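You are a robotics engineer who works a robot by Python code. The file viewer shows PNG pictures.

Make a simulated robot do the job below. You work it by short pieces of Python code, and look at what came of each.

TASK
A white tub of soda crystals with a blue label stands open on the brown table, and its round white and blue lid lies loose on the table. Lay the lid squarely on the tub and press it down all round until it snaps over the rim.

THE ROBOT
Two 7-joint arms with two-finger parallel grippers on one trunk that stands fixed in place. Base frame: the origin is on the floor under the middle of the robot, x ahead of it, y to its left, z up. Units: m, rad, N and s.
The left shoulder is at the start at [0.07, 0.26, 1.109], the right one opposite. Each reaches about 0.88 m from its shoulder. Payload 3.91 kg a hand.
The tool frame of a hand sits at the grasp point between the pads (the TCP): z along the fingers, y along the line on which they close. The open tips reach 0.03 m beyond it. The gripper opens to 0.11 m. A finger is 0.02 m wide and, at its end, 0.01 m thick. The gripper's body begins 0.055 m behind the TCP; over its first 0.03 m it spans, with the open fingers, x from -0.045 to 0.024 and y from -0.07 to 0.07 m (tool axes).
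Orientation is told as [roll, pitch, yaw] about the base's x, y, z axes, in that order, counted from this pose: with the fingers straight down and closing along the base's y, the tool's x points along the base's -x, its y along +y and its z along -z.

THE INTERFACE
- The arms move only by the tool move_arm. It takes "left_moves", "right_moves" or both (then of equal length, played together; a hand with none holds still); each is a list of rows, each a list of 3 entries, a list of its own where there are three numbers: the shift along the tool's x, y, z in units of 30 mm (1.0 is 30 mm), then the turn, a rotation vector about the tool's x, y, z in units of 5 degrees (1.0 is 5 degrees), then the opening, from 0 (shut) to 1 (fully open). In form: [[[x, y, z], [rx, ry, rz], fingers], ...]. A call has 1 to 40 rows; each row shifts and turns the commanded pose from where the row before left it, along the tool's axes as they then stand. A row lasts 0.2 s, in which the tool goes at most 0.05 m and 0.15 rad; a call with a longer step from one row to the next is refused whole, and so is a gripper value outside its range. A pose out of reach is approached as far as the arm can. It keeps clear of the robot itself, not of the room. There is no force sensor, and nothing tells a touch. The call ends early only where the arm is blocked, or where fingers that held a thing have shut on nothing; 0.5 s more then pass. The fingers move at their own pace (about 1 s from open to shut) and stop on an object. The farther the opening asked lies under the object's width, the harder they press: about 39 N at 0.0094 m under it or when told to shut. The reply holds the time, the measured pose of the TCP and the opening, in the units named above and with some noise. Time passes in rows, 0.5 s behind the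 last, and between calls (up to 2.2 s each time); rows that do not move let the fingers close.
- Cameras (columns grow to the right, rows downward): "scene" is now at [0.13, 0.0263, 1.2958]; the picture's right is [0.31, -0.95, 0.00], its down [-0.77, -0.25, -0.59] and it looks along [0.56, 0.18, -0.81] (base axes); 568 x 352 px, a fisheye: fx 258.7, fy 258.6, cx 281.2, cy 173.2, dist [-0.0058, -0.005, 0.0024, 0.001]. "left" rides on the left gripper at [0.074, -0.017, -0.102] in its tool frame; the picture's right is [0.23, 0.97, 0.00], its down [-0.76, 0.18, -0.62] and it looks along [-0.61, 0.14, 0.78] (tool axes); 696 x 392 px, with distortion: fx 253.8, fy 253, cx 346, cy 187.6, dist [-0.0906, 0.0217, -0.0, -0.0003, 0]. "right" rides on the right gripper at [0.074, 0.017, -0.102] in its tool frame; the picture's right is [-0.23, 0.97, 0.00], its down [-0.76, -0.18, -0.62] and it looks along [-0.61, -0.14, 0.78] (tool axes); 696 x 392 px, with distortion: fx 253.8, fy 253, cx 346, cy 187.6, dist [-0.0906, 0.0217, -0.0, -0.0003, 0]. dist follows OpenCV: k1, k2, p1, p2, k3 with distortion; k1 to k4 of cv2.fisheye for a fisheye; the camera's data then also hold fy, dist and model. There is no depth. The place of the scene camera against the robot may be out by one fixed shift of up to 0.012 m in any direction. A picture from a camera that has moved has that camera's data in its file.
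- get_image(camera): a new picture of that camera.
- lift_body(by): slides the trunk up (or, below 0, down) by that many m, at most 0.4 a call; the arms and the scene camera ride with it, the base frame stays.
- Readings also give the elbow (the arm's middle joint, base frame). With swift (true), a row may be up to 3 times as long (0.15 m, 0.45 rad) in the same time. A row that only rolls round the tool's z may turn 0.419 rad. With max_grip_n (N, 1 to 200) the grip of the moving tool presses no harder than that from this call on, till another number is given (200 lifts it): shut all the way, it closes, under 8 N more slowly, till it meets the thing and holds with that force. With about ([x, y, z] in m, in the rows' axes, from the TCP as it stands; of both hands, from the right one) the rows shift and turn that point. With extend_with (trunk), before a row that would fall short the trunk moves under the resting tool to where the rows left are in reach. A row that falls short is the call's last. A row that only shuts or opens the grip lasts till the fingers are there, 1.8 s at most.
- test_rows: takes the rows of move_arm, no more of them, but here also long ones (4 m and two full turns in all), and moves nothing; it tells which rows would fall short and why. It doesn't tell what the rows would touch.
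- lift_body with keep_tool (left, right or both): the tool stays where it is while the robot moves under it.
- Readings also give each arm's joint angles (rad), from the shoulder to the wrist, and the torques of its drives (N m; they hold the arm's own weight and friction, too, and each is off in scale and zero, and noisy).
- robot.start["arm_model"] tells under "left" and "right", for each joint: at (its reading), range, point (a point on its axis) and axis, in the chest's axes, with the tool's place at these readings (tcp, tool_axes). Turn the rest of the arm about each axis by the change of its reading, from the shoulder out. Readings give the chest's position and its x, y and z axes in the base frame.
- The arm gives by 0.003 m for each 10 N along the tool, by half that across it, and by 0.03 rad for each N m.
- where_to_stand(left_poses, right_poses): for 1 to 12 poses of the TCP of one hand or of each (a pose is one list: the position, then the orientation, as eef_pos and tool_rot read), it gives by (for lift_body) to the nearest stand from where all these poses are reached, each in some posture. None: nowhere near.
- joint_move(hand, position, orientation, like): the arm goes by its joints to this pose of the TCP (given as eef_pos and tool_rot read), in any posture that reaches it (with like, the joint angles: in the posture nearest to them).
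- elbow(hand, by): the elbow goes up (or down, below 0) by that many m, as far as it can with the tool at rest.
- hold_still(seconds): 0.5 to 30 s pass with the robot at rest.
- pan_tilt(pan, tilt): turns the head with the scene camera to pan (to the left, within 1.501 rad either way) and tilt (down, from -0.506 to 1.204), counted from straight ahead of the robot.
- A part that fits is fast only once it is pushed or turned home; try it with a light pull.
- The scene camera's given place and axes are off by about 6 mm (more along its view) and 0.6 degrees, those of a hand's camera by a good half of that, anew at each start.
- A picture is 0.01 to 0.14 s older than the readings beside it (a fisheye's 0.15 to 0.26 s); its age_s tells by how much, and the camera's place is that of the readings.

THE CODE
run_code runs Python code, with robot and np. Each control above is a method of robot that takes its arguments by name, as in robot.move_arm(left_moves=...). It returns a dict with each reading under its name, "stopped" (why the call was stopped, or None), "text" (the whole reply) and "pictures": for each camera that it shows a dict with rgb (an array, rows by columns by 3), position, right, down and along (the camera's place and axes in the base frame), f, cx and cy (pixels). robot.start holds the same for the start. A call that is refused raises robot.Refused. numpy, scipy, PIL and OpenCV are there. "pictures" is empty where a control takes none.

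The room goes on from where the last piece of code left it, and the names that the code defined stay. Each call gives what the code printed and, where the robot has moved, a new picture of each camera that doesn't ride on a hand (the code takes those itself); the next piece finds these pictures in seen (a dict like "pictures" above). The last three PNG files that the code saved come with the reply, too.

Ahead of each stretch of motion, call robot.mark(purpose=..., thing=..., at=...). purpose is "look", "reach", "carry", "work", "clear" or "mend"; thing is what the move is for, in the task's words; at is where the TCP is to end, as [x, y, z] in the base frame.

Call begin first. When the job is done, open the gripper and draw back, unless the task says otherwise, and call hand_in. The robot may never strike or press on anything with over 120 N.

Request:
begin()

```text
The code runs in /workdir/runs/start0.
clock: 0.0
left_eef_pos: [0.3312, 0.4423, 1.0381]
left_tool_rot: [0.001, 0.001, -0.002]
left_gripper_width: 0.11
left_joint angles: [2.154, -0.239, 1.442, 2.314, 1.344, 0.586, 2.531]
left_joint torques: [10.35, -0.78, -5.43, -3.2, -0.3, 0.18, 0.0]
left_elbow: [0.3799, 0.2021, 1.3159]
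right_eef_pos: [0.5225, 0.0745, 1.0005]
right_tool_rot: [-0.001, 0.0, -0.001]
right_gripper_width: 0.11
right_joint angles: [2.265, -0.302, -2.222, 1.311, -0.848, 0.846, -3.004]
right_joint torques: [19.37, 8.64, 3.11, -5.87, -0.05, 0.04, -0.06]
right_elbow: [0.3532, -0.121, 1.3193]
trunk travel left (down, up): [-0.619, 0.321]
chest position: [0.0002, -0.0009, 1.1095]
chest axes: [[1.0, 0.0, -0.0002], [0.0, 1.0, -0.0002], [0.0002, 0.0002, 1.0]]
head pan, tilt: [0.316, 0.939]
at 0 s; pictures: scene
```

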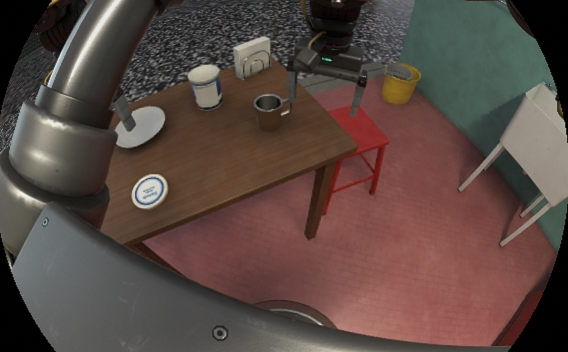

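```python
from PIL import Image
import cv2, json
print({k:(v if k not in('pictures',) else list(v.keys())) for k,v in robot.start.items()})
P={}
for c in ['scene','left','right']:
    r=robot.get_image(camera=c)
    p=r['pictures'][c]; P[c]=p
    print(c,{k:v for k,v in p.items() if k!='rgb'})
    im=Image.fromarray(p['rgb']); im.resize((im.width*2,im.height*2),Image.LANCZOS).save(f'{c}0.png')
```

```text
{'stopped': None, 'text': 'clock: 0.0\nleft_eef_pos: [0.3312, 0.4423, 1.0381]\nleft_tool_rot: [0.001, 0.001, -0.002]\nleft_gripper_width: 0.11\nleft_joint angles: [2.154, -0.239, 1.442, 2.314, 1.344, 0.586, 2.531]\nleft_joint torques: [10.35, -0.78, -5.43, -3.2, -0.3, 0.18, 0.0]\nleft_elbow: [0.3799, 0.2021, 1.3159]\nright_eef_pos: [0.5225, 0.0745, 1.0005]\nright_tool_rot: [-0.001, 0.0, -0.001]\nright_gripper_width: 0.11\nright_joint angles: [2.265, -0.302, -2.222, 1.311, -0.848, 0.846, -3.004]\nright_joint torques: [19.37, 8.64, 3.11, -5.87, -0.05, 0.04, -0.06]\nright_elbow: [0.3532, -0.121, 1.3193]\ntrunk travel left (down, up): [-0.619, 0.321]\nchest position: [0.0002, -0.0009, 1.1095]\nchest axes: [[1.0, 0.0, -0.0002], [0.0, 1.0, -0.0002], [0.0002, 0.0002, 1.0]]\nhead pan, tilt: [0.316, 0.939]', 'clock': 0.0, 'left_eef_pos': [0.3312, 0.4423, 1.0381], 'left_tool_rot': [0.001, 0.001, -0.002], 'left_gripper_width': 0.11, 'left_joint angles': [2.154, -0.239, 1.442, 2.314, 1.344, 0.586, 2.531], 'left_joint torques': [10.35, -0.78, -5.43, -3.2, -0.3, 0.18, 0.0], 'left_elbow': [0.3799, 0.2021, 1.3159], 'right_eef_pos': [0.5225, 0.0745, 1.0005], 'right_tool_rot': [-0.001, 0.0, -0.001], 'right_gripper_width': 0.11, 'right_joint angles': [2.265, -0.302, -2.222, 1.311, -0.848, 0.846, -3.004], 'right_joint torques': [19.37, 8.64, 3.11, -5.87, -0.05, 0.04, -0.06], 'right_elbow':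 [0.3532, -0.121, 1.3193], 'trunk travel left (down, up)': [-0.619, 0.321], 'chest position': [0.0002, -0.0009, 1.1095], 'chest axes': [[1.0, 0.0, -0.0002], [0.0, 1.0, -0.0002], [0.0002, 0.0002, 1.0]], 'head pan, tilt': [0.316, 0.939], 'pictures': ['scene', 'right', 'left'], 'arm_model': {'left': {'at': [2.15304, -0.23946, 1.44217, 2.31396, 1.3439, 0.58591, 2.53003], 'range': [[-1.15192, 2.96706], [-0.40143, 2.56563], [-2.56563, 2.56563], [0.03491, 2.51327], [-1.46608, 1.46608], [-2.00713, 2.00713], [-3.00197, 3.00197]], 'point': [[0.0698, 0.1876, 0.0001], [0.0698, 0.26, 0.0001], [0.1619, 0.233, 0.0608], [0.3807, 0.2001, 0.2096], [0.296, 0.4168, 0.1834], [0.3312, 0.4414, 0.1188], [0.3312, 0.4414, 0.0638]], 'axis': [[0.0, -1.0, -0.0002], [-0.55, -0.0001, 0.8352], [-0.8113, 0.2372, -0.5343], [-0.5709, -0.1248, 0.8115], [-0.6825, -0.4772, -0.5535], [-0.573, 0.8195, 0.0001], [-0.0006, -0.0005, 1.0]], 'slides': [False, False, False, False, False, False, False], 'tcp': [0.3313, 0.4415, -0.0712], 'tool_axes': [[-1.0, 0.0014, -0.0006], [0.0014, 1.0, 0.0005], [0.0006, 0.0005, -1.0]]}, 'right': {'at': [2.26456, -0.30159, -2.22128, 1.31039, -0.84753, 0.84614, -3.00336], 'range': [[-1.15192, 2.96706], [-0.40143, 2.56563], [-2.56563, 2.56563], [0.03491, 2.51327], [-1.46608, 1.46608], [-2.00713, 2.00713], [-3.00197, 3.00197]], 'point': [[0.0698, -0.188, 0.0001], [0.0698, -0.2603, 0.0], [0.1531, -0.2266, 0.0694], [0.3539, -0.1244, 0.212], [0.4643, 0.0666, 0.1335], [0.5218, 0.0746, 0.0821], [0.5218, 0.0746, 0.0271]], 'axis': [[0.0, -1.0, -0.0002], [0.6396, 0.0001, -0.7687], [0.734, 0.2969, 0.6108], [-0.6472, 0.5782, 0.4968], [0.6564, 0.0913, 0.7489], [-0.1378, 0.9905, 0.0], [0.0002, 0.0001, -1.0]], 'slides': [False, False, False, False, False, False, False], 'tcp': [0.5218, 0.0746, -0.1079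], 'tool_axes': [[-1.0, 0.0, -0.0002], [0.0, 1.0, 0.0001], [0.0002, 0.0001, -1.0]]}}}
scene {'position': array([0.13  , 0.0263, 1.2958]), 'right': array([ 3.103e-01, -9.506e-01,  1.000e-04]), 'down': array([-0.767 , -0.2504, -0.5908]), 'along': array([ 0.5617,  0.1832, -0.8068]), 'f': 258.7, 'cx': 281.2, 'cy': 173.2, 'fy': 258.6, 'dist': array([-0.0058, -0.005 ,  0.0024,  0.001 ]), 'model': 'fisheye', 'age_s': 0.221}
left {'position': array([0.2579, 0.4248, 1.1373]), 'right': array([-2.263e-01,  9.741e-01,  5.000e-04]), 'down': array([0.7613, 0.1766, 0.6239]), 'along': array([ 0.6076,  0.1417, -0.7815]), 'f': 253.8, 'cx': 346.0, 'cy': 187.6, 'fy': 253.0, 'dist': array([-0.0906,  0.0217, -0.    , -0.0003,  0.    ]), 'model': 'radial', 'age_s': 0.081}
right {'position': array([0.4472, 0.093 , 1.1026]), 'right': array([ 0.2272,  0.9738, -0.001 ]), 'down': array([ 0.7628, -0.1774,  0.6219]), 'along': array([ 0.6054, -0.1421, -0.7831]), 'f': 253.8, 'cx': 346.0, 'cy': 187.6, 'fy': 253.0, 'dist': array([-0.0906,  0.0217, -0.    , -0.0003,  0.    ]), 'model': 'radial', 'age_s': 0.085}
at 0 s; pictures: scene0.png, left0.png, right0.png
```

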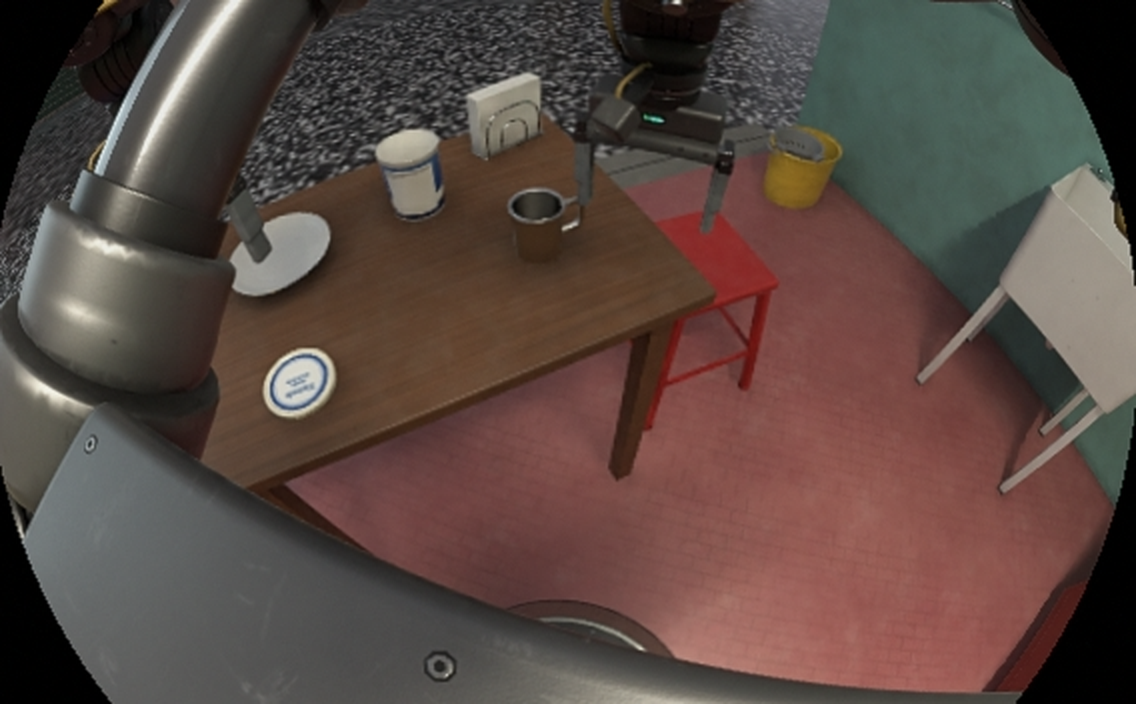

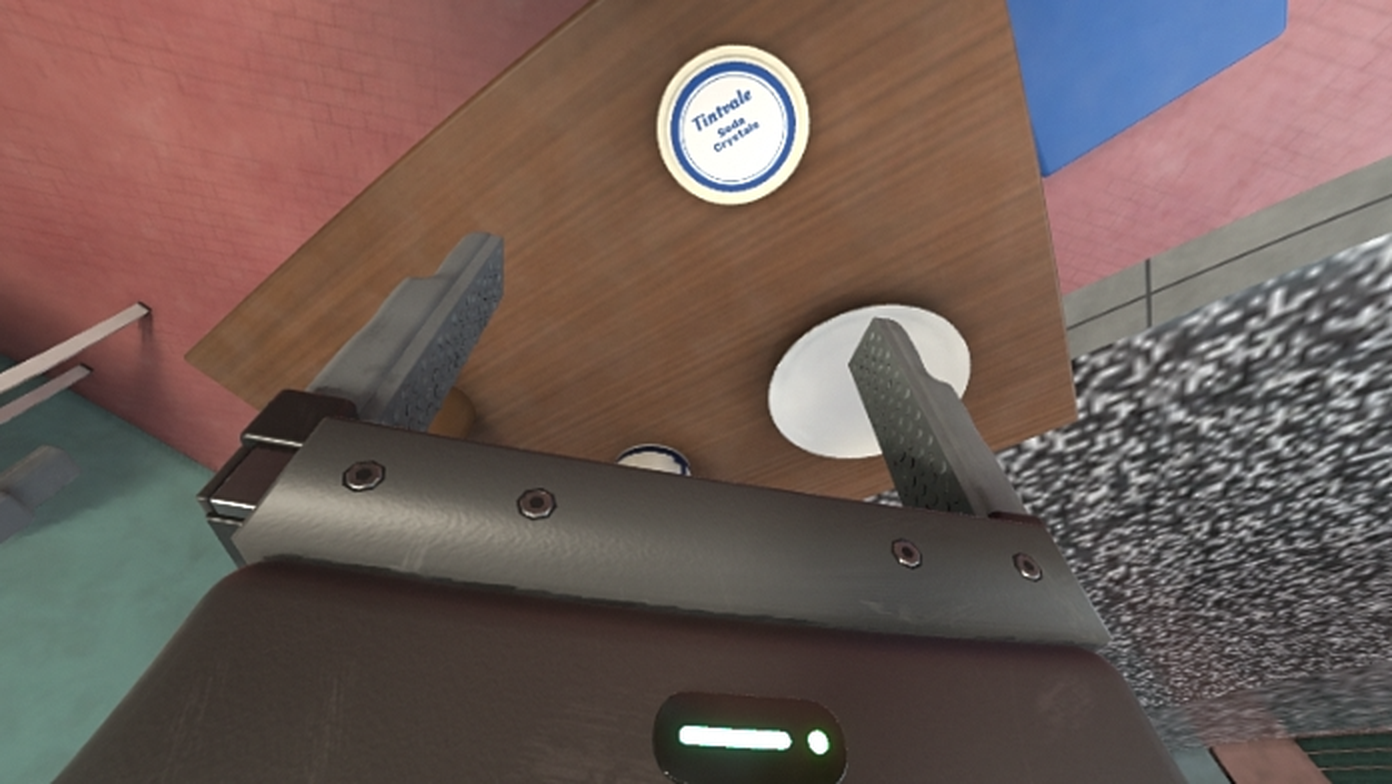

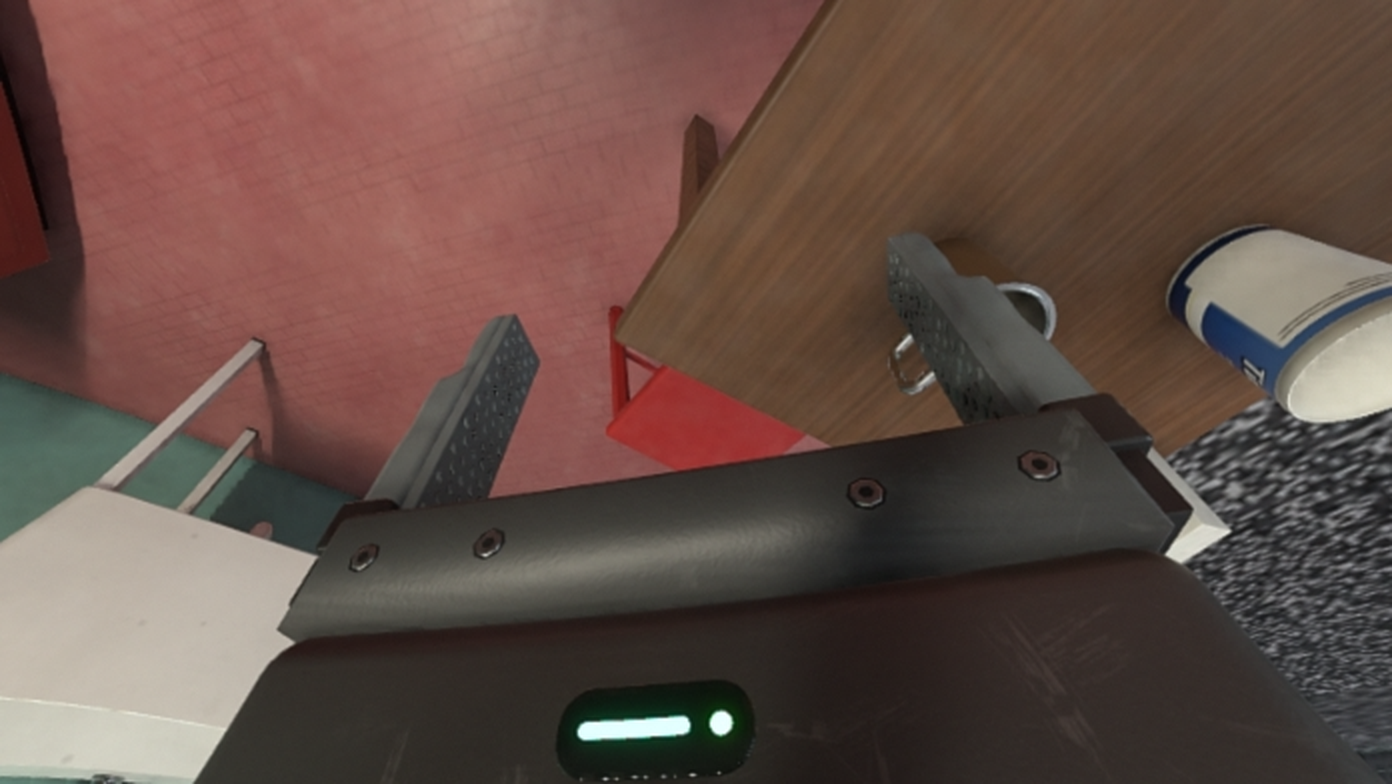

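```python
from scipy.spatial.transform import Rotation as Rot
from scipy.optimize import least_squares
from scipy import ndimage as ndi
def camR(p):
    R=np.stack([p['right'],p['down'],p['along']],1).astype(float)
    u,s,vt=np.linalg.svd(R); return u@vt
def Kof(p): return np.array([[p['f'],0,p['cx']],[0,p['fy'],p['cy']],[0,0,1.]])
def proj(p,X):
    X=np.atleast_2d(X).astype(float); Xc=(X-p['position'])@camR(p)
    d=np.array(p['dist'],float)
    if p['model']=='fisheye':
        r=np.hypot(Xc[:,0],Xc[:,1]); th=np.arctan2(r,Xc[:,2])
        td=th*(1+d[0]*th**2+d[1]*th**4+d[2]*th**6+d[3]*th**8)
        x=Xc[:,0]/r*td; y=Xc[:,1]/r*td
    else:
        a=Xc[:,0]/Xc[:,2]; b=Xc[:,1]/Xc[:,2]; r2=a*a+b*b
        k=1+d[0]*r2+d[1]*r2**2+d[4]*r2**3
        x=a*k+2*d[2]*a*b+d[3]*(r2+2*a*a); y=b*k+d[2]*(r2+2*b*b)+2*d[3]*a*b
    return np.stack([p['f']*x+p['cx'],p['fy']*y+p['cy']],1)
def ray(p,uv):
    uv=np.atleast_2d(uv).astype(float).reshape(-1,1,2); d=np.array(p['dist'],float)
    if p['model']=='fisheye': n=cv2.fisheye.undistortPoints(uv,Kof(p),d)
    else: n=cv2.undistortPointsIter(uv,Kof(p),d,None,None,(3,100,1e-10)) if hasattr(cv2,'undistortPointsIter') else cv2.undistortPoints(uv,Kof(p),d,criteria=(3,100,1e-10))
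    n=n.reshape(-1,2); v=np.c_[n,np.ones(len(n))]@camR(p).T
    return v/np.linalg.norm(v,axis=1,keepdims=True)
def onz(p,uv,z):
    v=ray(p,uv); return p['position']+v*((z-p['position'][2])/v[:,2])[:,None]
def tri(obs):
    A=np.zeros((3,3));b=np.zeros(3)
    for p,uv in obs:
        v=ray(p,uv)[0]; M=np.eye(3)-np.outer(v,v); A+=M;b+=M@p['position']
    X=np.linalg.solve(A,b)
    return X,[np.round(proj(p,X)[0]-uv,1) for p,uv in obs]
def snap(c,n=6):
    ps=[robot.get_image(camera=c)['pictures'][c] for i in range(n)]
    p=dict(ps[-1]); p['rgb']=np.mean([q['rgb'].astype(float) for q in ps],0)
    for k in ['position','right','down','along']: p[k]=np.mean([q[k] for q in ps],0)
    return p
def crop(p,box,s,name,curves=(),gain=1):
    x0,y0,x1,y1=box
    im=np.clip(p['rgb'][y0:y1,x0:x1]*gain,0,255).astype(np.uint8)
    im=cv2.resize(im,None,fx=s,fy=s,interpolation=cv2.INTER_CUBIC)
    for uv,col in curves:
        for u,v in uv:
            cv2.circle(im,(int(round((u-x0+.5)*s-.5)),int(round((v-y0+.5)*s-.5))),1,col,-1)
    if name: Image.fromarray(im).save(name)
    return im
np.set_printoptions(precision=4,suppress=True,linewidth=150)
P0={c:snap(c) for c in ['scene','left','right']}
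S,L,Rr=P0['scene'],P0['left'],P0['right']
h=lambda u,v:np.array([u/2-.25,v/2-.25])
print('lid',tri([(S,h(299,383)),(L,h(733,126))]))
print('corner',tri([(S,h(716,293)),(L,h(186,357)),(Rr,h(616,338))]))
crop(S,(170,50,240,120),12,'a.png'); crop(L,(316,10,416,110),9,'b.png'); crop(Rr,(566,100,696,220),7,'c.png')
```

```text
lid (array([0.3337, 0.4697, 0.7552]), [array([-1. ,  1.3]), array([-1.6,  3. ])])
corner (array([ 0.6729, -0.0313,  0.7394]), [array([-1.4,  2.3]), array([-0.2,  3.3]), array([-1.8,  0.6])])
at 0 s; pictures: a.png, b.png, c.png
```

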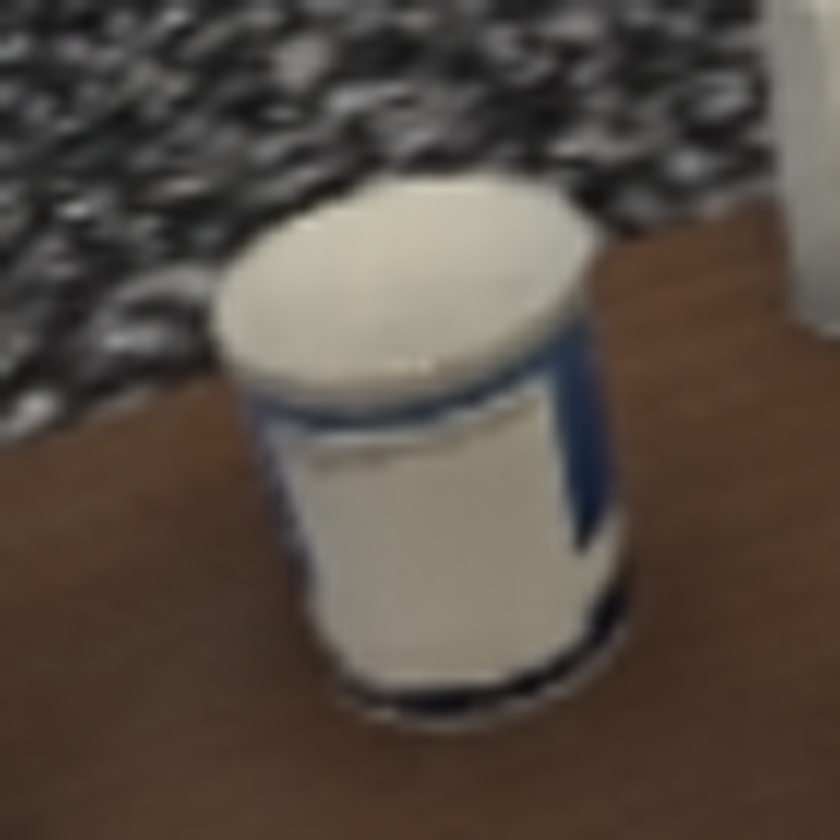

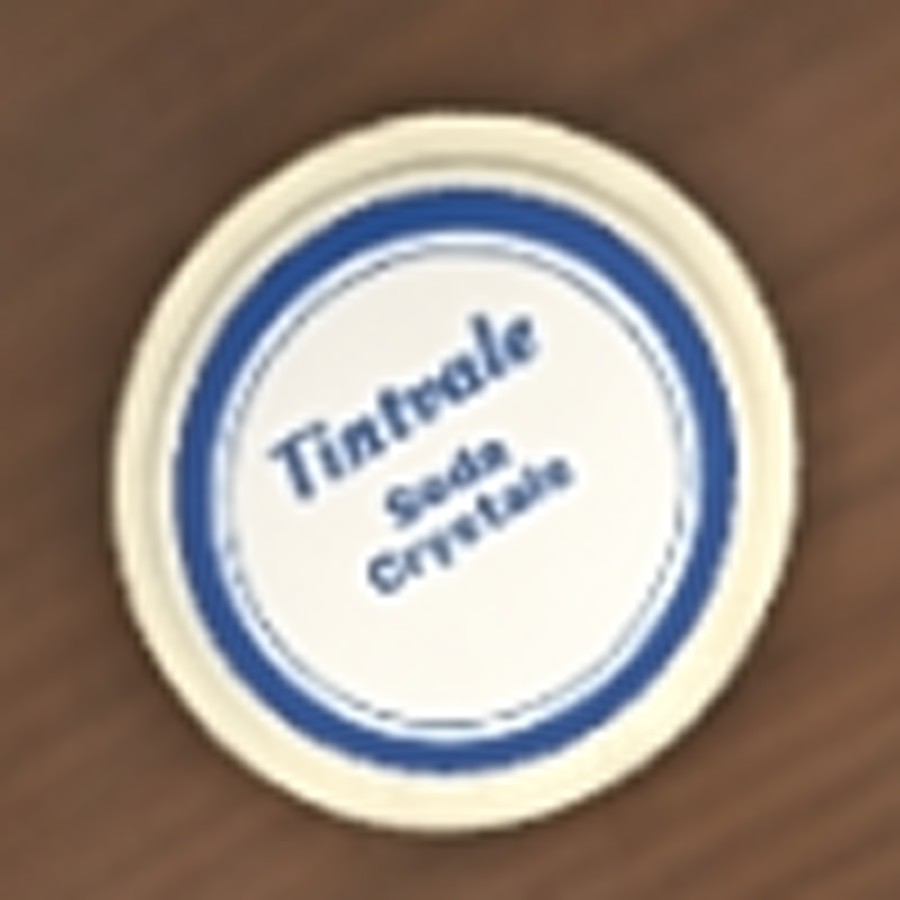

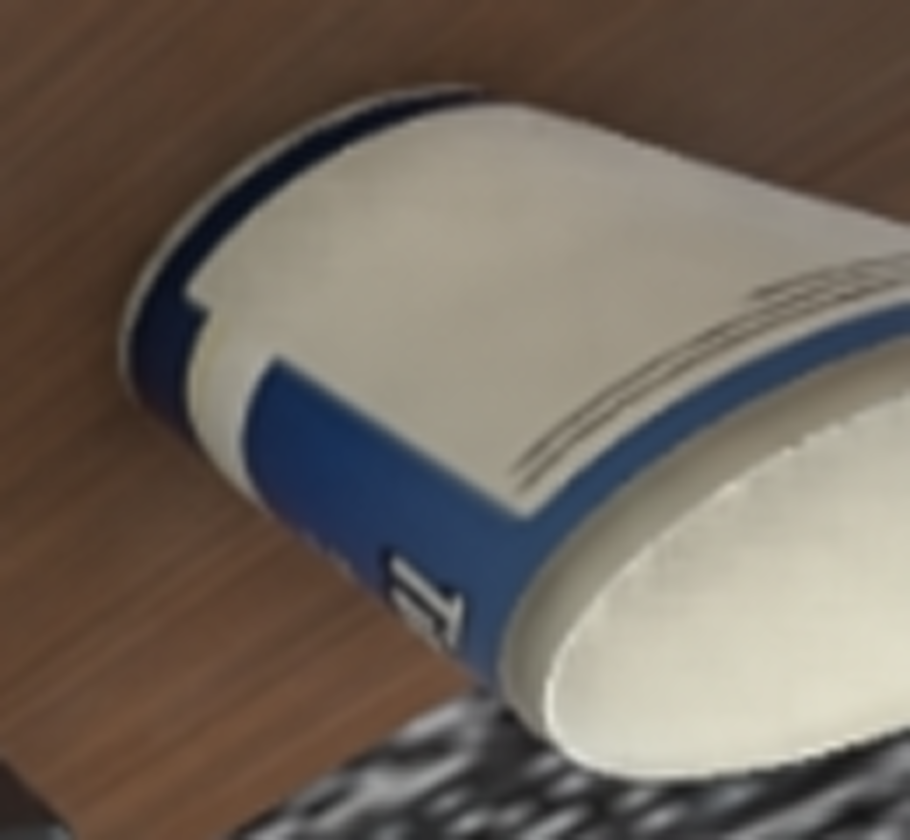

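```python
def circ(c,r,z,n=90,a0=0,a1=2*np.pi):
    a=np.linspace(a0,a1,n); return np.c_[c[0]+r*np.cos(a),c[1]+r*np.sin(a),np.full(n,z)]
def fitc(XY):
    A=np.c_[2*XY[:,:2],np.ones(len(XY))]; s=np.linalg.lstsq(A,(XY[:,:2]**2).sum(1),rcond=None)[0]
    r=np.sqrt(s[2]+s[0]**2+s[1]**2)
    f=lambda q:np.hypot(XY[:,0]-q[0],XY[:,1]-q[1])-q[2]
    o=least_squares(f,[s[0],s[1],r],loss='soft_l1',f_scale=3e-4); return o.x,np.std(f(o.x))
def edges(p,c,z,r0,r1,ch,sign,angs=None,sm=1.0):
    # radial edge search on plane z, returns pixels
    if angs is None: angs=np.linspace(0,2*np.pi,72,endpoint=False)
    img=ch(p['rgb'].astype(float)); out=[]
    for a in angs:
        rs=np.linspace(r0,r1,200); X=np.c_[c[0]+rs*np.cos(a),c[1]+rs*np.sin(a),np.full(200,z)]
        uv=proj(p,X); v=ndi.map_coordinates(img,[uv[:,1],uv[:,0]],order=1,mode='nearest')
        pp=200/np.linalg.norm(uv[-1]-uv[0])
        g=ndi.gaussian_filter1d(v,pp*0.6*sm,order=1,mode='nearest')*sign
        out.append(uv[np.argmax(g)])
    return np.array(out)
gray=lambda a:a.mean(2); red=lambda a:a[...,0]
E={}
for n,p in [('S',S),('L',L)]:
    c0=onz(p,h(299,383) if n=='S' else h(733,128),0.755)[0]
    E[n,'out']=edges(p,c0,0.755,0.045,0.065,gray,-1)
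    E[n,'blue']=edges(p,c0,0.755,0.039,0.049,red,1)
    for z in (0.74,0.75,0.76):
        print(n,z,fitc(onz(p,E[n,'out'],z)),fitc(onz(p,E[n,'blue'],z)))
def cp(box,s,pts): return (np.array(pts,float)+.5)/s-.5+np.array(box[:2])
rimS=cp((170,50),12,[(212,310),(240,258),(300,215),(380,185),(460,174),(540,185),(595,232),(570,285),(500,335),(420,365),(330,377),(250,360)])
rimR=cp((566,100),7,[(900,392),(800,436),(700,497),(620,568),(565,645),(545,710),(565,755),(640,779),(720,776),(820,755),(900,730)])
botS=cp((170,50),12,[(340,700),(390,722),(450,727),(520,713),(590,675),(630,620)])
botR=cp((566,100),7,[(470,86),(400,86),(320,110),(240,160),(170,230),(125,310),(120,360)])
for z in np.arange(0.83,0.9,0.01): print(round(z,3),fitc(onz(S,rimS,z)),fitc(onz(Rr,rimR,z)))
for z in np.arange(0.73,0.77,0.01): print(round(z,3),fitc(onz(S,botS,z)),fitc(onz(Rr,botR,z)))
crop(S,(120,160,180,220),14,'a.png',[(E['S','out'],(255,0,0))])
```

```text
S 0.74 (array([0.3465, 0.4857, 0.0572]), np.float64(0.0006578520564023059)) (array([0.346 , 0.485 , 0.0466]), np.float64(0.0002798051064957459))
S 0.75 (array([0.3426, 0.4774, 0.0562]), np.float64(0.0006460026836766209)) (array([0.3421, 0.4767, 0.0458]), np.float64(0.00027475122155645867))
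S 0.76 (array([0.3387, 0.4691, 0.0552]), np.float64(0.0006341529481679176)) (array([0.3382, 0.4685, 0.0449]), np.float64(0.0002696978467498245))
L 0.74 (array([0.3352, 0.4732, 0.0557]), np.float64(0.000138920154120686)) (array([0.3352, 0.4732, 0.0458]), np.float64(0.00012371252397187947))
L 0.75 (array([0.3332, 0.472 , 0.0543]), np.float64(0.000135421836658946)) (array([0.3333, 0.472 , 0.0446]), np.float64(0.00012059855894770302))
L 0.76 (array([0.3313, 0.4708, 0.0529]), np.float64(0.00013192361659118514)) (array([0.3313, 0.4708, 0.0435]), np.float64(0.00011748459785227153))
0.83 (array([0.7912, 0.5345, 0.0579]), np.float64(0.0005666178480102965)) (array([0.7625, 0.55  , 0.062 ]), np.float64(0.0005744132541872479))
0.84 (array([0.777 , 0.5236, 0.0566]), np.float64(0.0005540913399631066)) (array([0.7509, 0.5332, 0.0597]), np.float64(0.0005531100202754452))
0.85 (array([0.7628, 0.5127, 0.0554]), np.float64(0.0005415657039942992)) (array([0.7394, 0.5165, 0.0574]), np.float64(0.0005318180767863146))
0.86 (array([0.7486, 0.5017, 0.0541]), np.float64(0.0005290412201022564)) (array([0.7278, 0.4997, 0.0552]), np.float64(0.0005105382795504271))
0.87 (array([0.7344, 0.4908, 0.0529]), np.float64(0.0005165182121736672)) (array([0.7162, 0.4829, 0.0529]), np.float64(0.0004892715641867651))
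0.88 (array([0.7202, 0.4799, 0.0516]), np.float64(0.0005039970535719062)) (array([0.7047, 0.4662, 0.0506]), np.float64(0.00046801917123019617))
0.89 (array([0.706 , 0.469 , 0.0504]), np.float64(0.0004914781732250069)) (array([0.6931, 0.4494, 0.0483]), np.float64(0.00044678165046517363))
0.9 (array([0.6918, 0.4581, 0.0492]), np.float64(0.0004789620624281504)) (array([0.6815, 0.4327, 0.0461]), np.float64(0.00042556066111843366))
0.73 (array([0.7496, 0.504 , 0.0488]), np.float64(0.0003005959711896122)) (array([0.7298, 0.5004, 0.0463]), np.float64(0.00033173547525608204))
0.74 (array([0.7386, 0.4955, 0.0479]), np.float64(0.0002952169494341906)) (array([0.7222, 0.4894, 0.0451]), np.float64(0.0003227596057395025))
0.75 (array([0.7277, 0.4871, 0.047 ]), np.float64(0.0002898403417066648)) (array([0.7146, 0.4785, 0.0438]), np.float64(0.0003137853769944704))
0.76 (array([0.7167, 0.4787, 0.0462]), np.float64(0.0002844661818428631)) (array([0.707 , 0.4676, 0.0426]), np.float64(0.0003048130454910672))
0.77 (array([0.7058, 0.4702, 0.0453]), np.float64(0.00027909450464688935)) (array([0.6994, 0.4566, 0.0413]), np.float64(0.00029584284615502863))
at 0 s; pictures: a.png
```

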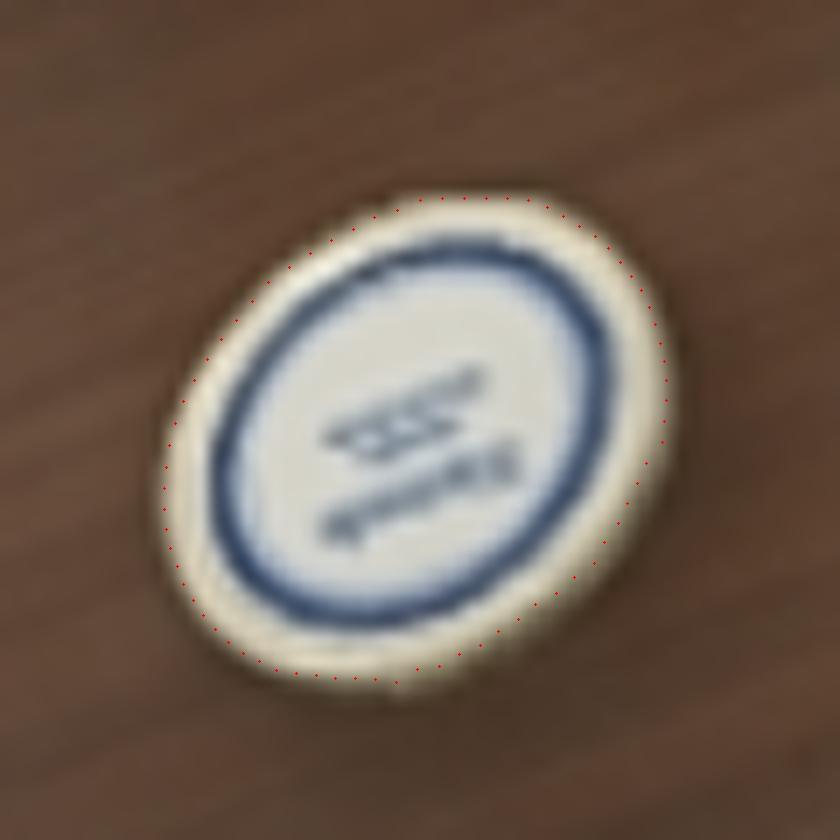

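```python
R0=np.diag([-1.,1,-1])
def Rof(rpy): return Rot.from_euler('xyz',rpy).as_matrix()@R0
def rpyof(R): return Rot.from_matrix(R@R0.T).as_euler('xyz')
def row(p0,Ra,p1,Rb,g):
    return [list(Ra.T@(np.array(p1)-p0)/0.03),list(Rot.from_matrix(Ra.T@Rb).as_rotvec()/np.radians(5)),float(g)]
pl=np.array(robot.start['left_eef_pos']);Rl=Rof(robot.start['left_tool_rot'])
for pitch in (0,-0.2,-0.4,-0.6):
    r=robot.test_rows(left_moves=[row(pl,Rl,[0.72,0.485,0.89],Rof([0,pitch,0.3]),1)])
    print(pitch,r['text'])
    print(robot.where_to_stand(left_poses=[[0.72,0.485,0.89,0,pitch,0.3]])['text'])
print('edge L',onz(L,[h(186,357),h(400,162),h(597,0),h(1004,0),h(1042,176),h(1077,415),h(880,493)],0.745))
print('edge S',onz(S,[h(716,293),h(500,385),h(255,484),h(545,117)],0.745))
print('plate',onz(L,[h(768,400),h(870,305),h(970,360),h(850,457)],0.76))
print('mug',tri([(S,h(537,205)),(Rr,h(1005,320))]))
print('napkin',onz(S,[h(478,160),h(545,135)],0.745))
```

```text
0 left hand would fall short: row 1 (row 1: joint 3, 7 at its end (1 is at the shoulder); short by 0.221 m and 0.175 rad; another posture of the arm reaches the last pose; with extend_with the robot looks for a place from which the rows are in reach)
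by: None
-0.2 left hand would fall short: row 1 (row 1: joint 3, 7 at its end (1 is at the shoulder); short by 0.209 m and 0.175 rad; another posture of the arm reaches the last pose; with extend_with the robot looks for a place from which the rows are in reach)
by: 0.0
-0.4 left hand would fall short: row 1 (row 1: joint 3, 7 at its end (1 is at the shoulder); short by 0.194 m and 0.244 rad; another posture of the arm reaches the last pose; with extend_with the robot looks for a place from which the rows are in reach)
by: 0.0
-0.6 left hand would fall short: row 1 (row 1: joint 3, 7 at its end (1 is at the shoulder); short by 0.176 m and 0.279 rad; another posture of the arm reaches the last pose; with extend_with the robot looks for a place from which the rows are in reach)
by: 0.0
edge L [[ 0.6572 -0.0206  0.745 ]
 [ 0.4092  0.2308  0.745 ]
 [ 0.2757  0.3664  0.745 ]
 [ 0.2113  0.6225  0.745 ]
 [ 0.3052  0.7174  0.745 ]
 [ 0.5208  0.926   0.745 ]
 [ 0.6922  0.7647  0.745 ]]
edge S [[ 0.6781 -0.0336  0.745 ]
 [ 0.4323  0.2083  0.745 ]
 [ 0.1887  0.4544  0.745 ]
 [ 1.0915  0.381   0.745 ]]
plate [[0.5645 0.5731 0.76  ]
 [0.44   0.6251 0.76  ]
 [0.4727 0.7466 0.76  ]
 [0.6243 0.6889 0.76  ]]
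mug (array([0.6126, 0.2177, 0.8899]), [array([0.1, 0.1]), array([0.4, 0.1])])
napkin [[0.8891 0.447  0.745 ]
 [1.0155 0.354  0.745 ]]
at 0 s; pictures: scene
```

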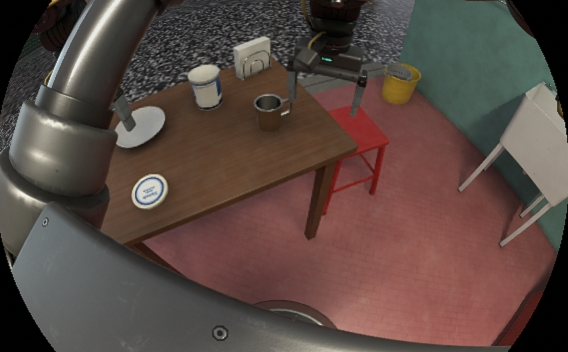

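```python
AM=robot.start['arm_model']['left']
def fk(q,chest=np.array([0.0002,-0.0009,1.1095])):
    R=np.eye(3);t=np.zeros(3);pts=[];axs=[]
    for i in range(7):
        a=np.array(AM['axis'][i]);a/=np.linalg.norm(a);p=np.array(AM['point'][i])
        pts.append(R@p+t+chest);axs.append(R@a)
        Ri=Rot.from_rotvec(a*(q[i]-AM['at'][i])).as_matrix()
        t=R@(p-Ri@p)+t;R=R@Ri
    return R@np.array(AM['tcp'])+t+chest,R@np.array(AM['tool_axes']).T,np.array(pts),np.array(axs)
lo,hi=np.array(AM['range']).T
def ik(p,R,q0,chest=np.array([0.0002,-0.0009,1.1095])):
    def f(q):
        a,B,_,_=fk(q,chest); return np.r_[(a-p)*10,Rot.from_matrix(R.T@B).as_rotvec(),0.003*(q-q0)]
    o=least_squares(f,np.clip(q0,lo+1e-3,hi-1e-3),bounds=(lo,hi)); return o.x,np.linalg.norm(o.fun[:6])
q0=np.array(robot.start['left_joint angles'])
def path(ws,p=None,R=None):
    p=pl if p is None else p;R=Rl if R is None else R;rows=[]
    for w,Rw,g in ws:
        rows.append(row(p,R,w,Rw,g));p=np.array(w,float);R=Rw
    return rows
for yaw in (-1.2,-0.8,-0.4,0,0.6,0.9,1.2,1.6,2.4,3.0):
  for pitch in (-0.25,-0.45):
    if yaw>2: pitch=-pitch
    Rg=Rof([0,pitch,yaw])
    r=robot.test_rows(left_moves=path([([0.333,0.472,0.86],Rg,1),([0.333,0.472,0.775],Rg,1),([0.4,0.472,0.93],Rg,1),([0.71,0.48,0.93],Rg,1),([0.71,0.48,0.885],Rg,1)]))
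    print(yaw,pitch,r['text'][:230])
```

```text
-1.2 -0.25 left hand would fall short: row 4, 5 (row 4: joint 3 at its end (1 is at the shoulder); short by 0.054 m and 0.0 rad; another posture of the arm reaches the last pose; with extend_with the robot looks for a place from which the ro
-1.2 -0.45 left hand would fall short: row 4, 5 (row 4: joint 3, 5 at its end (1 is at the shoulder); short by 0.069 m and 0.0 rad; another posture of the arm reaches the last pose; with extend_with the robot looks for a place from which the
-0.8 -0.25 left hand would fall short: row 4, 5 (row 4: joint 3, 7 at its end (1 is at the shoulder); short by 0.022 m and 0.0 rad; another posture of the arm reaches the last pose; with extend_with the robot looks for a place from which the
-0.8 -0.45 left hand would fall short: row 4, 5 (row 4: joint 3 at its end (1 is at the shoulder); short by 0.013 m and 0.0 rad; another posture of the arm reaches the last pose; with extend_with the robot looks for a place from which the ro
-0.4 -0.25 left hand would fall short: row 4, 5 (row 4: joint 3, 7 at its end (1 is at the shoulder); short by 0.009 m and 0.0 rad; another posture of the arm reaches the last pose; with extend_with the robot looks for a place from which the
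-0.4 -0.45 every row is in reach
0 -0.25 left hand would fall short: row 4, 5 (row 4: joint 3, 7 at its end (1 is at the shoulder); short by 0.088 m and 0.0 rad; another posture of the arm reaches the last pose; with extend_with the robot looks for a place from which the
0 -0.45 left hand would fall short: row 4, 5 (row 4: joint 3, 7 at its end (1 is at the shoulder); short by 0.055 m and 0.0 rad; another posture of the arm reaches the last pose; with extend_with the robot looks for a place from which the
0.6 -0.25 left hand would fall short: row 3, 4, 5 (row 3: joint 5, 7 at its end (1 is at the shoulder); short by 0.11 m and 0.0 rad; another posture of the arm reaches the last pose; with extend_with the robot looks for a place from which t
0.6 -0.45 left hand would fall short: row 1, 2, 3, 4, 5 (row 1: joint 4 at its end (1 is at the shoulder); short by 0.08 m and 0.332 rad; another posture of the arm reaches the last pose; with extend_with the robot looks for a place from wh
0.9 -0.25 left hand would fall short: row 1, 2, 3, 4, 5 (row 1: joint 4, 5, 7 at its end (1 is at the shoulder); short by 0.044 m and 0.227 rad; another posture of the arm reaches the last pose; with extend_with the robot looks for a place 
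0.9 -0.45 left hand would fall short: row 1, 2, 3, 4, 5 (row 1: joint 4, 7 at its end (1 is at the shoulder); short by 0.076 m and 0.419 rad; another posture of the arm reaches the last pose; with extend_with the robot looks for a place fro
1.2 -0.25 left hand would fall short: row 1, 2, 3, 4, 5 (row 1: joint 5, 7 at its end (1 is at the shoulder); short by 0.084 m and 0.576 rad; another posture of the arm reaches the last pose; with extend_with the robot looks for a place fro
1.2 -0.45 left hand would fall short: row 1, 2, 3, 4, 5 (row 1: joint 4, 7 at its end (1 is at the shoulder); short by 0.087 m and 0.611 rad; another posture of the arm reaches the last pose; with extend_with the robot looks for a place fro
1.6 -0.25 left hand would fall short: row 1, 2, 3, 4, 5 (row 1: joint 5, 7 at its end (1 is at the shoulder); short by 0.112 m and 1.012 rad; another posture of the arm reaches the last pose; with extend_with the robot looks for a place fro
1.6 -0.45 left hand would fall short: row 1, 2, 3, 4, 5 (row 1: joint 4, 5, 7 at its end (1 is at the shoulder); short by 0.108 m and 0.995 rad; another posture of the arm reaches the last pose; with extend_with the robot looks for a place 
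2.4 0.25 left hand would fall short: row 1, 2, 3, 4, 5 (row 1: joint 5, 7 at its end (1 is at the shoulder); short by 0.141 m and 1.902 rad; another posture of the arm reaches the last pose; with extend_with the robot looks for a place fro
2.4 0.45 left hand would fall short: row 1, 2, 3, 4, 5 (row 1: joint 7 at its end (1 is at the shoulder); short by 0.142 m and 1.902 rad; another posture of the arm reaches the last pose; with extend_with the robot looks for a place from w
3.0 0.25 left hand would fall short: row 1, 2, 3, 4, 5 (row 1: joint 5, 7 at its end (1 is at the shoulder); short by 0.148 m and 2.461 rad; another posture of the arm reaches the last pose; with extend_with the robot looks for a place fro
3.0 0.45 left hand would fall short: row 1, 2, 3, 4, 5 (row 1: joint 7 at its end (1 is at the shoulder); short by 0.148 m and 2.461 rad; another posture of the arm reaches the last pose; with extend_with the robot looks for a place from w
at 0 s; pictures: scene
```

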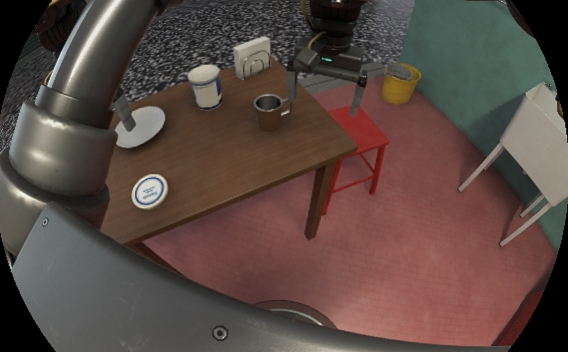

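```python
rng=np.random.default_rng(0)
def ikm(p,R,q0,chest=np.array([0.0002,-0.0009,1.1095])):
    # maximise margin from limits
    def f(q):
        a,B,_,_=fk(q,chest); m=np.minimum(q-lo,hi-q)
        return np.r_[(a-p)*30,3*Rot.from_matrix(R.T@B).as_rotvec(),0.1*np.exp(-m/0.15)]
    o=least_squares(f,np.clip(q0,lo+1e-3,hi-1e-3),bounds=(lo,hi),max_nfev=60); return o.x,np.linalg.norm(o.fun[:6])/30,np.min(np.minimum(o.x-lo,hi-o.x))
qup=np.array([1.9,0.1,2.3,0.8,0.7,1.0,2.5]); qdn=np.array([1.2,0.3,0,0.8,0,-1.5,0.])
for name,pt in [('place',[0.715,0.48,0.885]),('far',[0.755,0.495,0.9])]:
  for yaw in (-0.6,-0.3,0,0.33):
    for pitch in (-0.3,-0.5,-0.7):
        q,e,m=ikm(np.array(pt),Rof([0,pitch,yaw]),qup); print(name,'up',yaw,pitch,q.round(2),round(e,4),round(m,2))
  for pitch in (0.2,0.3,0.5,0.7):
        q,e,m=ikm(np.array(pt),Rof([0,pitch,0.33-np.pi]),qdn); print(name,'dn',pitch,q.round(2),round(e,4),round(m,2),fk(q)[2][3])
        q,e,m=ikm(np.array(pt),Rof([0,pitch,0.33-np.pi]),qup*[1,1,1,1,1,1,0]); print(name,'up',pitch,q.round(2),round(e,4),round(m,2),fk(q)[2][3])
```

```text
place up -0.6 -0.3 [1.79 0.36 2.57 0.6  1.02 0.66 2.97] 0.0031 0.0
place up -0.6 -0.5 [1.8  0.37 2.49 0.71 1.09 0.38 2.93] 0.0009 0.07
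place up -0.6 -0.7 [1.78 0.39 2.42 0.78 1.18 0.1  2.88] 0.0003 0.12
place up -0.3 -0.3 [1.9  0.26 2.57 0.91 0.76 0.54 3.  ] 0.0056 0.0
place up -0.3 -0.5 [1.92 0.27 2.52 1.03 0.83 0.29 2.98] 0.0007 0.03
place up -0.3 -0.7 [ 1.91  0.27  2.46  1.14  0.92 -0.02  2.92] 0.0003 0.08
place up 0 -0.3 [1.97 0.18 2.57 1.13 0.58 0.36 3.  ] 0.0228 0.0
place up 0 -0.5 [1.99 0.2  2.57 1.24 0.61 0.14 3.  ] 0.0146 0.0
place up 0 -0.7 [ 1.99  0.21  2.57  1.34  0.63 -0.11  3.  ] 0.007 0.0
place up 0.33 -0.3 [2.   0.15 2.57 1.25 0.51 0.23 3.  ] 0.0497 0.0
place up 0.33 -0.5 [ 2.01  0.17  2.57  1.35  0.55 -0.01  3.  ] 0.0426 0.0
place up 0.33 -0.7 [ 2.    0.18  2.57  1.44  0.58 -0.26  3.  ] 0.0363 0.0
place dn 0.2 [ 1.26  0.4   0.21  0.52 -1.09 -1.64 -2.18] 0.0 0.36 [0.409  0.4124 1.0339]
place up 0.2 [1.73 0.25 2.27 0.49 1.11 0.63 0.99] 0.0001 0.29 [0.4291 0.3762 1.1482]
place dn 0.3 [ 1.14  0.35  0.34  0.77 -1.1  -1.71 -2.22] 0.0 0.3 [0.4022 0.3987 0.99  ]
place up 0.3 [1.78 0.1  2.11 0.81 1.03 0.35 0.85] 0.0 0.44 [0.439  0.3244 1.1707]
place dn 0.5 [ 0.96  0.3   0.37  1.12 -0.95 -1.65 -2.36] 0.0 0.36 [0.3802 0.3822 0.9286]
place up 0.5 [ 1.81 -0.04  2.09  1.15  0.85  0.04  0.69] 0.0 0.36 [0.442  0.2715 1.1845]
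place dn 0.7 [ 0.82  0.34  0.28  1.33 -0.87 -1.47 -2.35] 0.0 0.54 [0.3496 0.3928 0.8903]
place up 0.7 [ 1.84 -0.1   2.18  1.37  0.66 -0.21  0.58] 0.0 0.3 [0.4401 0.2467 1.1932]
far up -0.6 -0.3 [1.74 0.37 2.57 0.45 0.94 0.64 3.  ] 0.0178 0.0
far up -0.6 -0.5 [1.74 0.42 2.57 0.48 1.02 0.45 3.  ] 0.0122 0.0
far up -0.6 -0.7 [1.7  0.47 2.57 0.47 1.1  0.25 3.  ] 0.0078 0.0
far up -0.3 -0.3 [1.85 0.28 2.57 0.74 0.72 0.54 3.  ] 0.0186 0.0
far up -0.3 -0.5 [1.86 0.31 2.57 0.82 0.79 0.35 3.  ] 0.0101 0.0
far up -0.3 -0.7 [1.86 0.35 2.57 0.86 0.86 0.16 3.  ] 0.0019 0.0
far up 0 -0.3 [1.91 0.2  2.57 0.94 0.55 0.42 3.  ] 0.0326 0.0
far up 0 -0.5 [1.93 0.22 2.57 1.05 0.6  0.2  3.  ] 0.0243 0.0
far up 0 -0.7 [ 1.94  0.24  2.57  1.14  0.64 -0.03  3.  ] 0.0165 0.0
far up 0.33 -0.3 [1.94 0.15 2.57 1.05 0.44 0.33 3.  ] 0.057 0.0
far up 0.33 -0.5 [1.96 0.18 2.57 1.17 0.5  0.08 3.  ] 0.05 0.0
far up 0.33 -0.7 [ 1.96  0.2   2.57  1.25  0.54 -0.16  3.  ] 0.0435 0.0
far dn 0.2 [ 1.41  0.37  0.03  0.26 -0.36 -1.47 -2.82] 0.0005 0.18 [0.4228 0.3968 1.0836]
far up 0.2 [1.72 0.31 2.57 0.38 0.81 0.85 0.76] 0.0102 0.0 [0.4247 0.3917 1.1362]
far dn 0.3 [ 1.3   0.4   0.07  0.48 -0.67 -1.48 -2.53] 0.0 0.44 [0.4136 0.408  1.0471]
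far up 0.3 [1.72 0.31 2.52 0.37 0.84 0.78 0.8 ] 0.0021 0.04 [0.4242 0.3931 1.1358]
far dn 0.5 [ 1.13  0.42  0.1   0.81 -0.88 -1.42 -2.3 ] 0.0 0.58 [0.3945 0.4156 0.9898]
far up 0.5 [1.74 0.08 2.02 0.78 0.93 0.15 0.9 ] 0.0 0.48 [0.4416 0.3178 1.1604]
far dn 0.7 [ 1.03  0.54 -0.13  1.02 -1.   -1.17 -1.98] 0.0 0.46 [0.3668 0.4491 0.9682]
far up 0.7 [ 1.78 -0.04  2.09  1.11  0.71 -0.1   0.73] 0.0 0.36 [0.444  0.2721 1.1734]
at 0 s; pictures: none, as the robot has not moved
```

```python
rs=[robot.get_image(camera='left') for i in range(6)]
print(rs[0].keys()); print(rs[0]['text'])
for r in rs: print(r.get('left_eef_pos'),r.get('left_tool_rot'),r['pictures']['left']['position'],r['pictures']['left']['along'])
for gy in (0,-0.6,-1.2):
 for pitch in (0.2,0.3):
  for py in (-2.3,-2.8):
    Rg=Rof([0,pitch,gy]);Rm=Rof([0,pitch,-1.9]);Rp=Rof([0,pitch,py])
    r=robot.test_rows(left_moves=path([([0.338,0.472,0.86],Rg,1),([0.338,0.472,0.775],Rg,1),([0.36,0.472,0.85],Rg,1),([0.6,0.472,0.95],Rm,1),([0.715,0.485,0.93],Rp,1),([0.715,0.485,0.885],Rp,1)]))
    print(gy,pitch,py,r['text'][:200])
crop(L,(190,100,290,200),9,'a.png');crop(L,(400,140,500,240),9,'b.png')
```

```text
dict_keys(['stopped', 'text', 'taken', 'pictures'])
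taken
None None [0.2579 0.4248 1.1373] [ 0.6076  0.1417 -0.7815]
None None [0.2579 0.4248 1.1373] [ 0.6076  0.1417 -0.7815]
None None [0.2579 0.4248 1.1373] [ 0.6076  0.1417 -0.7815]
None None [0.2579 0.4248 1.1373] [ 0.6076  0.1417 -0.7815]
None None [0.2579 0.4248 1.1373] [ 0.6076  0.1417 -0.7815]
None None [0.2579 0.4248 1.1373] [ 0.6076  0.1417 -0.7815]
0 0.2 -2.3 every row is in reach
0 0.2 -2.8 every row is in reach
0 0.3 -2.3 every row is in reach
0 0.3 -2.8 every row is in reach
-0.6 0.2 -2.3 every row is in reach
-0.6 0.2 -2.8 every row is in reach
-0.6 0.3 -2.3 every row is in reach
-0.6 0.3 -2.8 every row is in reach
-1.2 0.2 -2.3 every row is in reach
-1.2 0.2 -2.8 every row is in reach
-1.2 0.3 -2.3 every row is in reach
-1.2 0.3 -2.8 every row is in reach
at 0 s; pictures: scene, a.png, b.png
```

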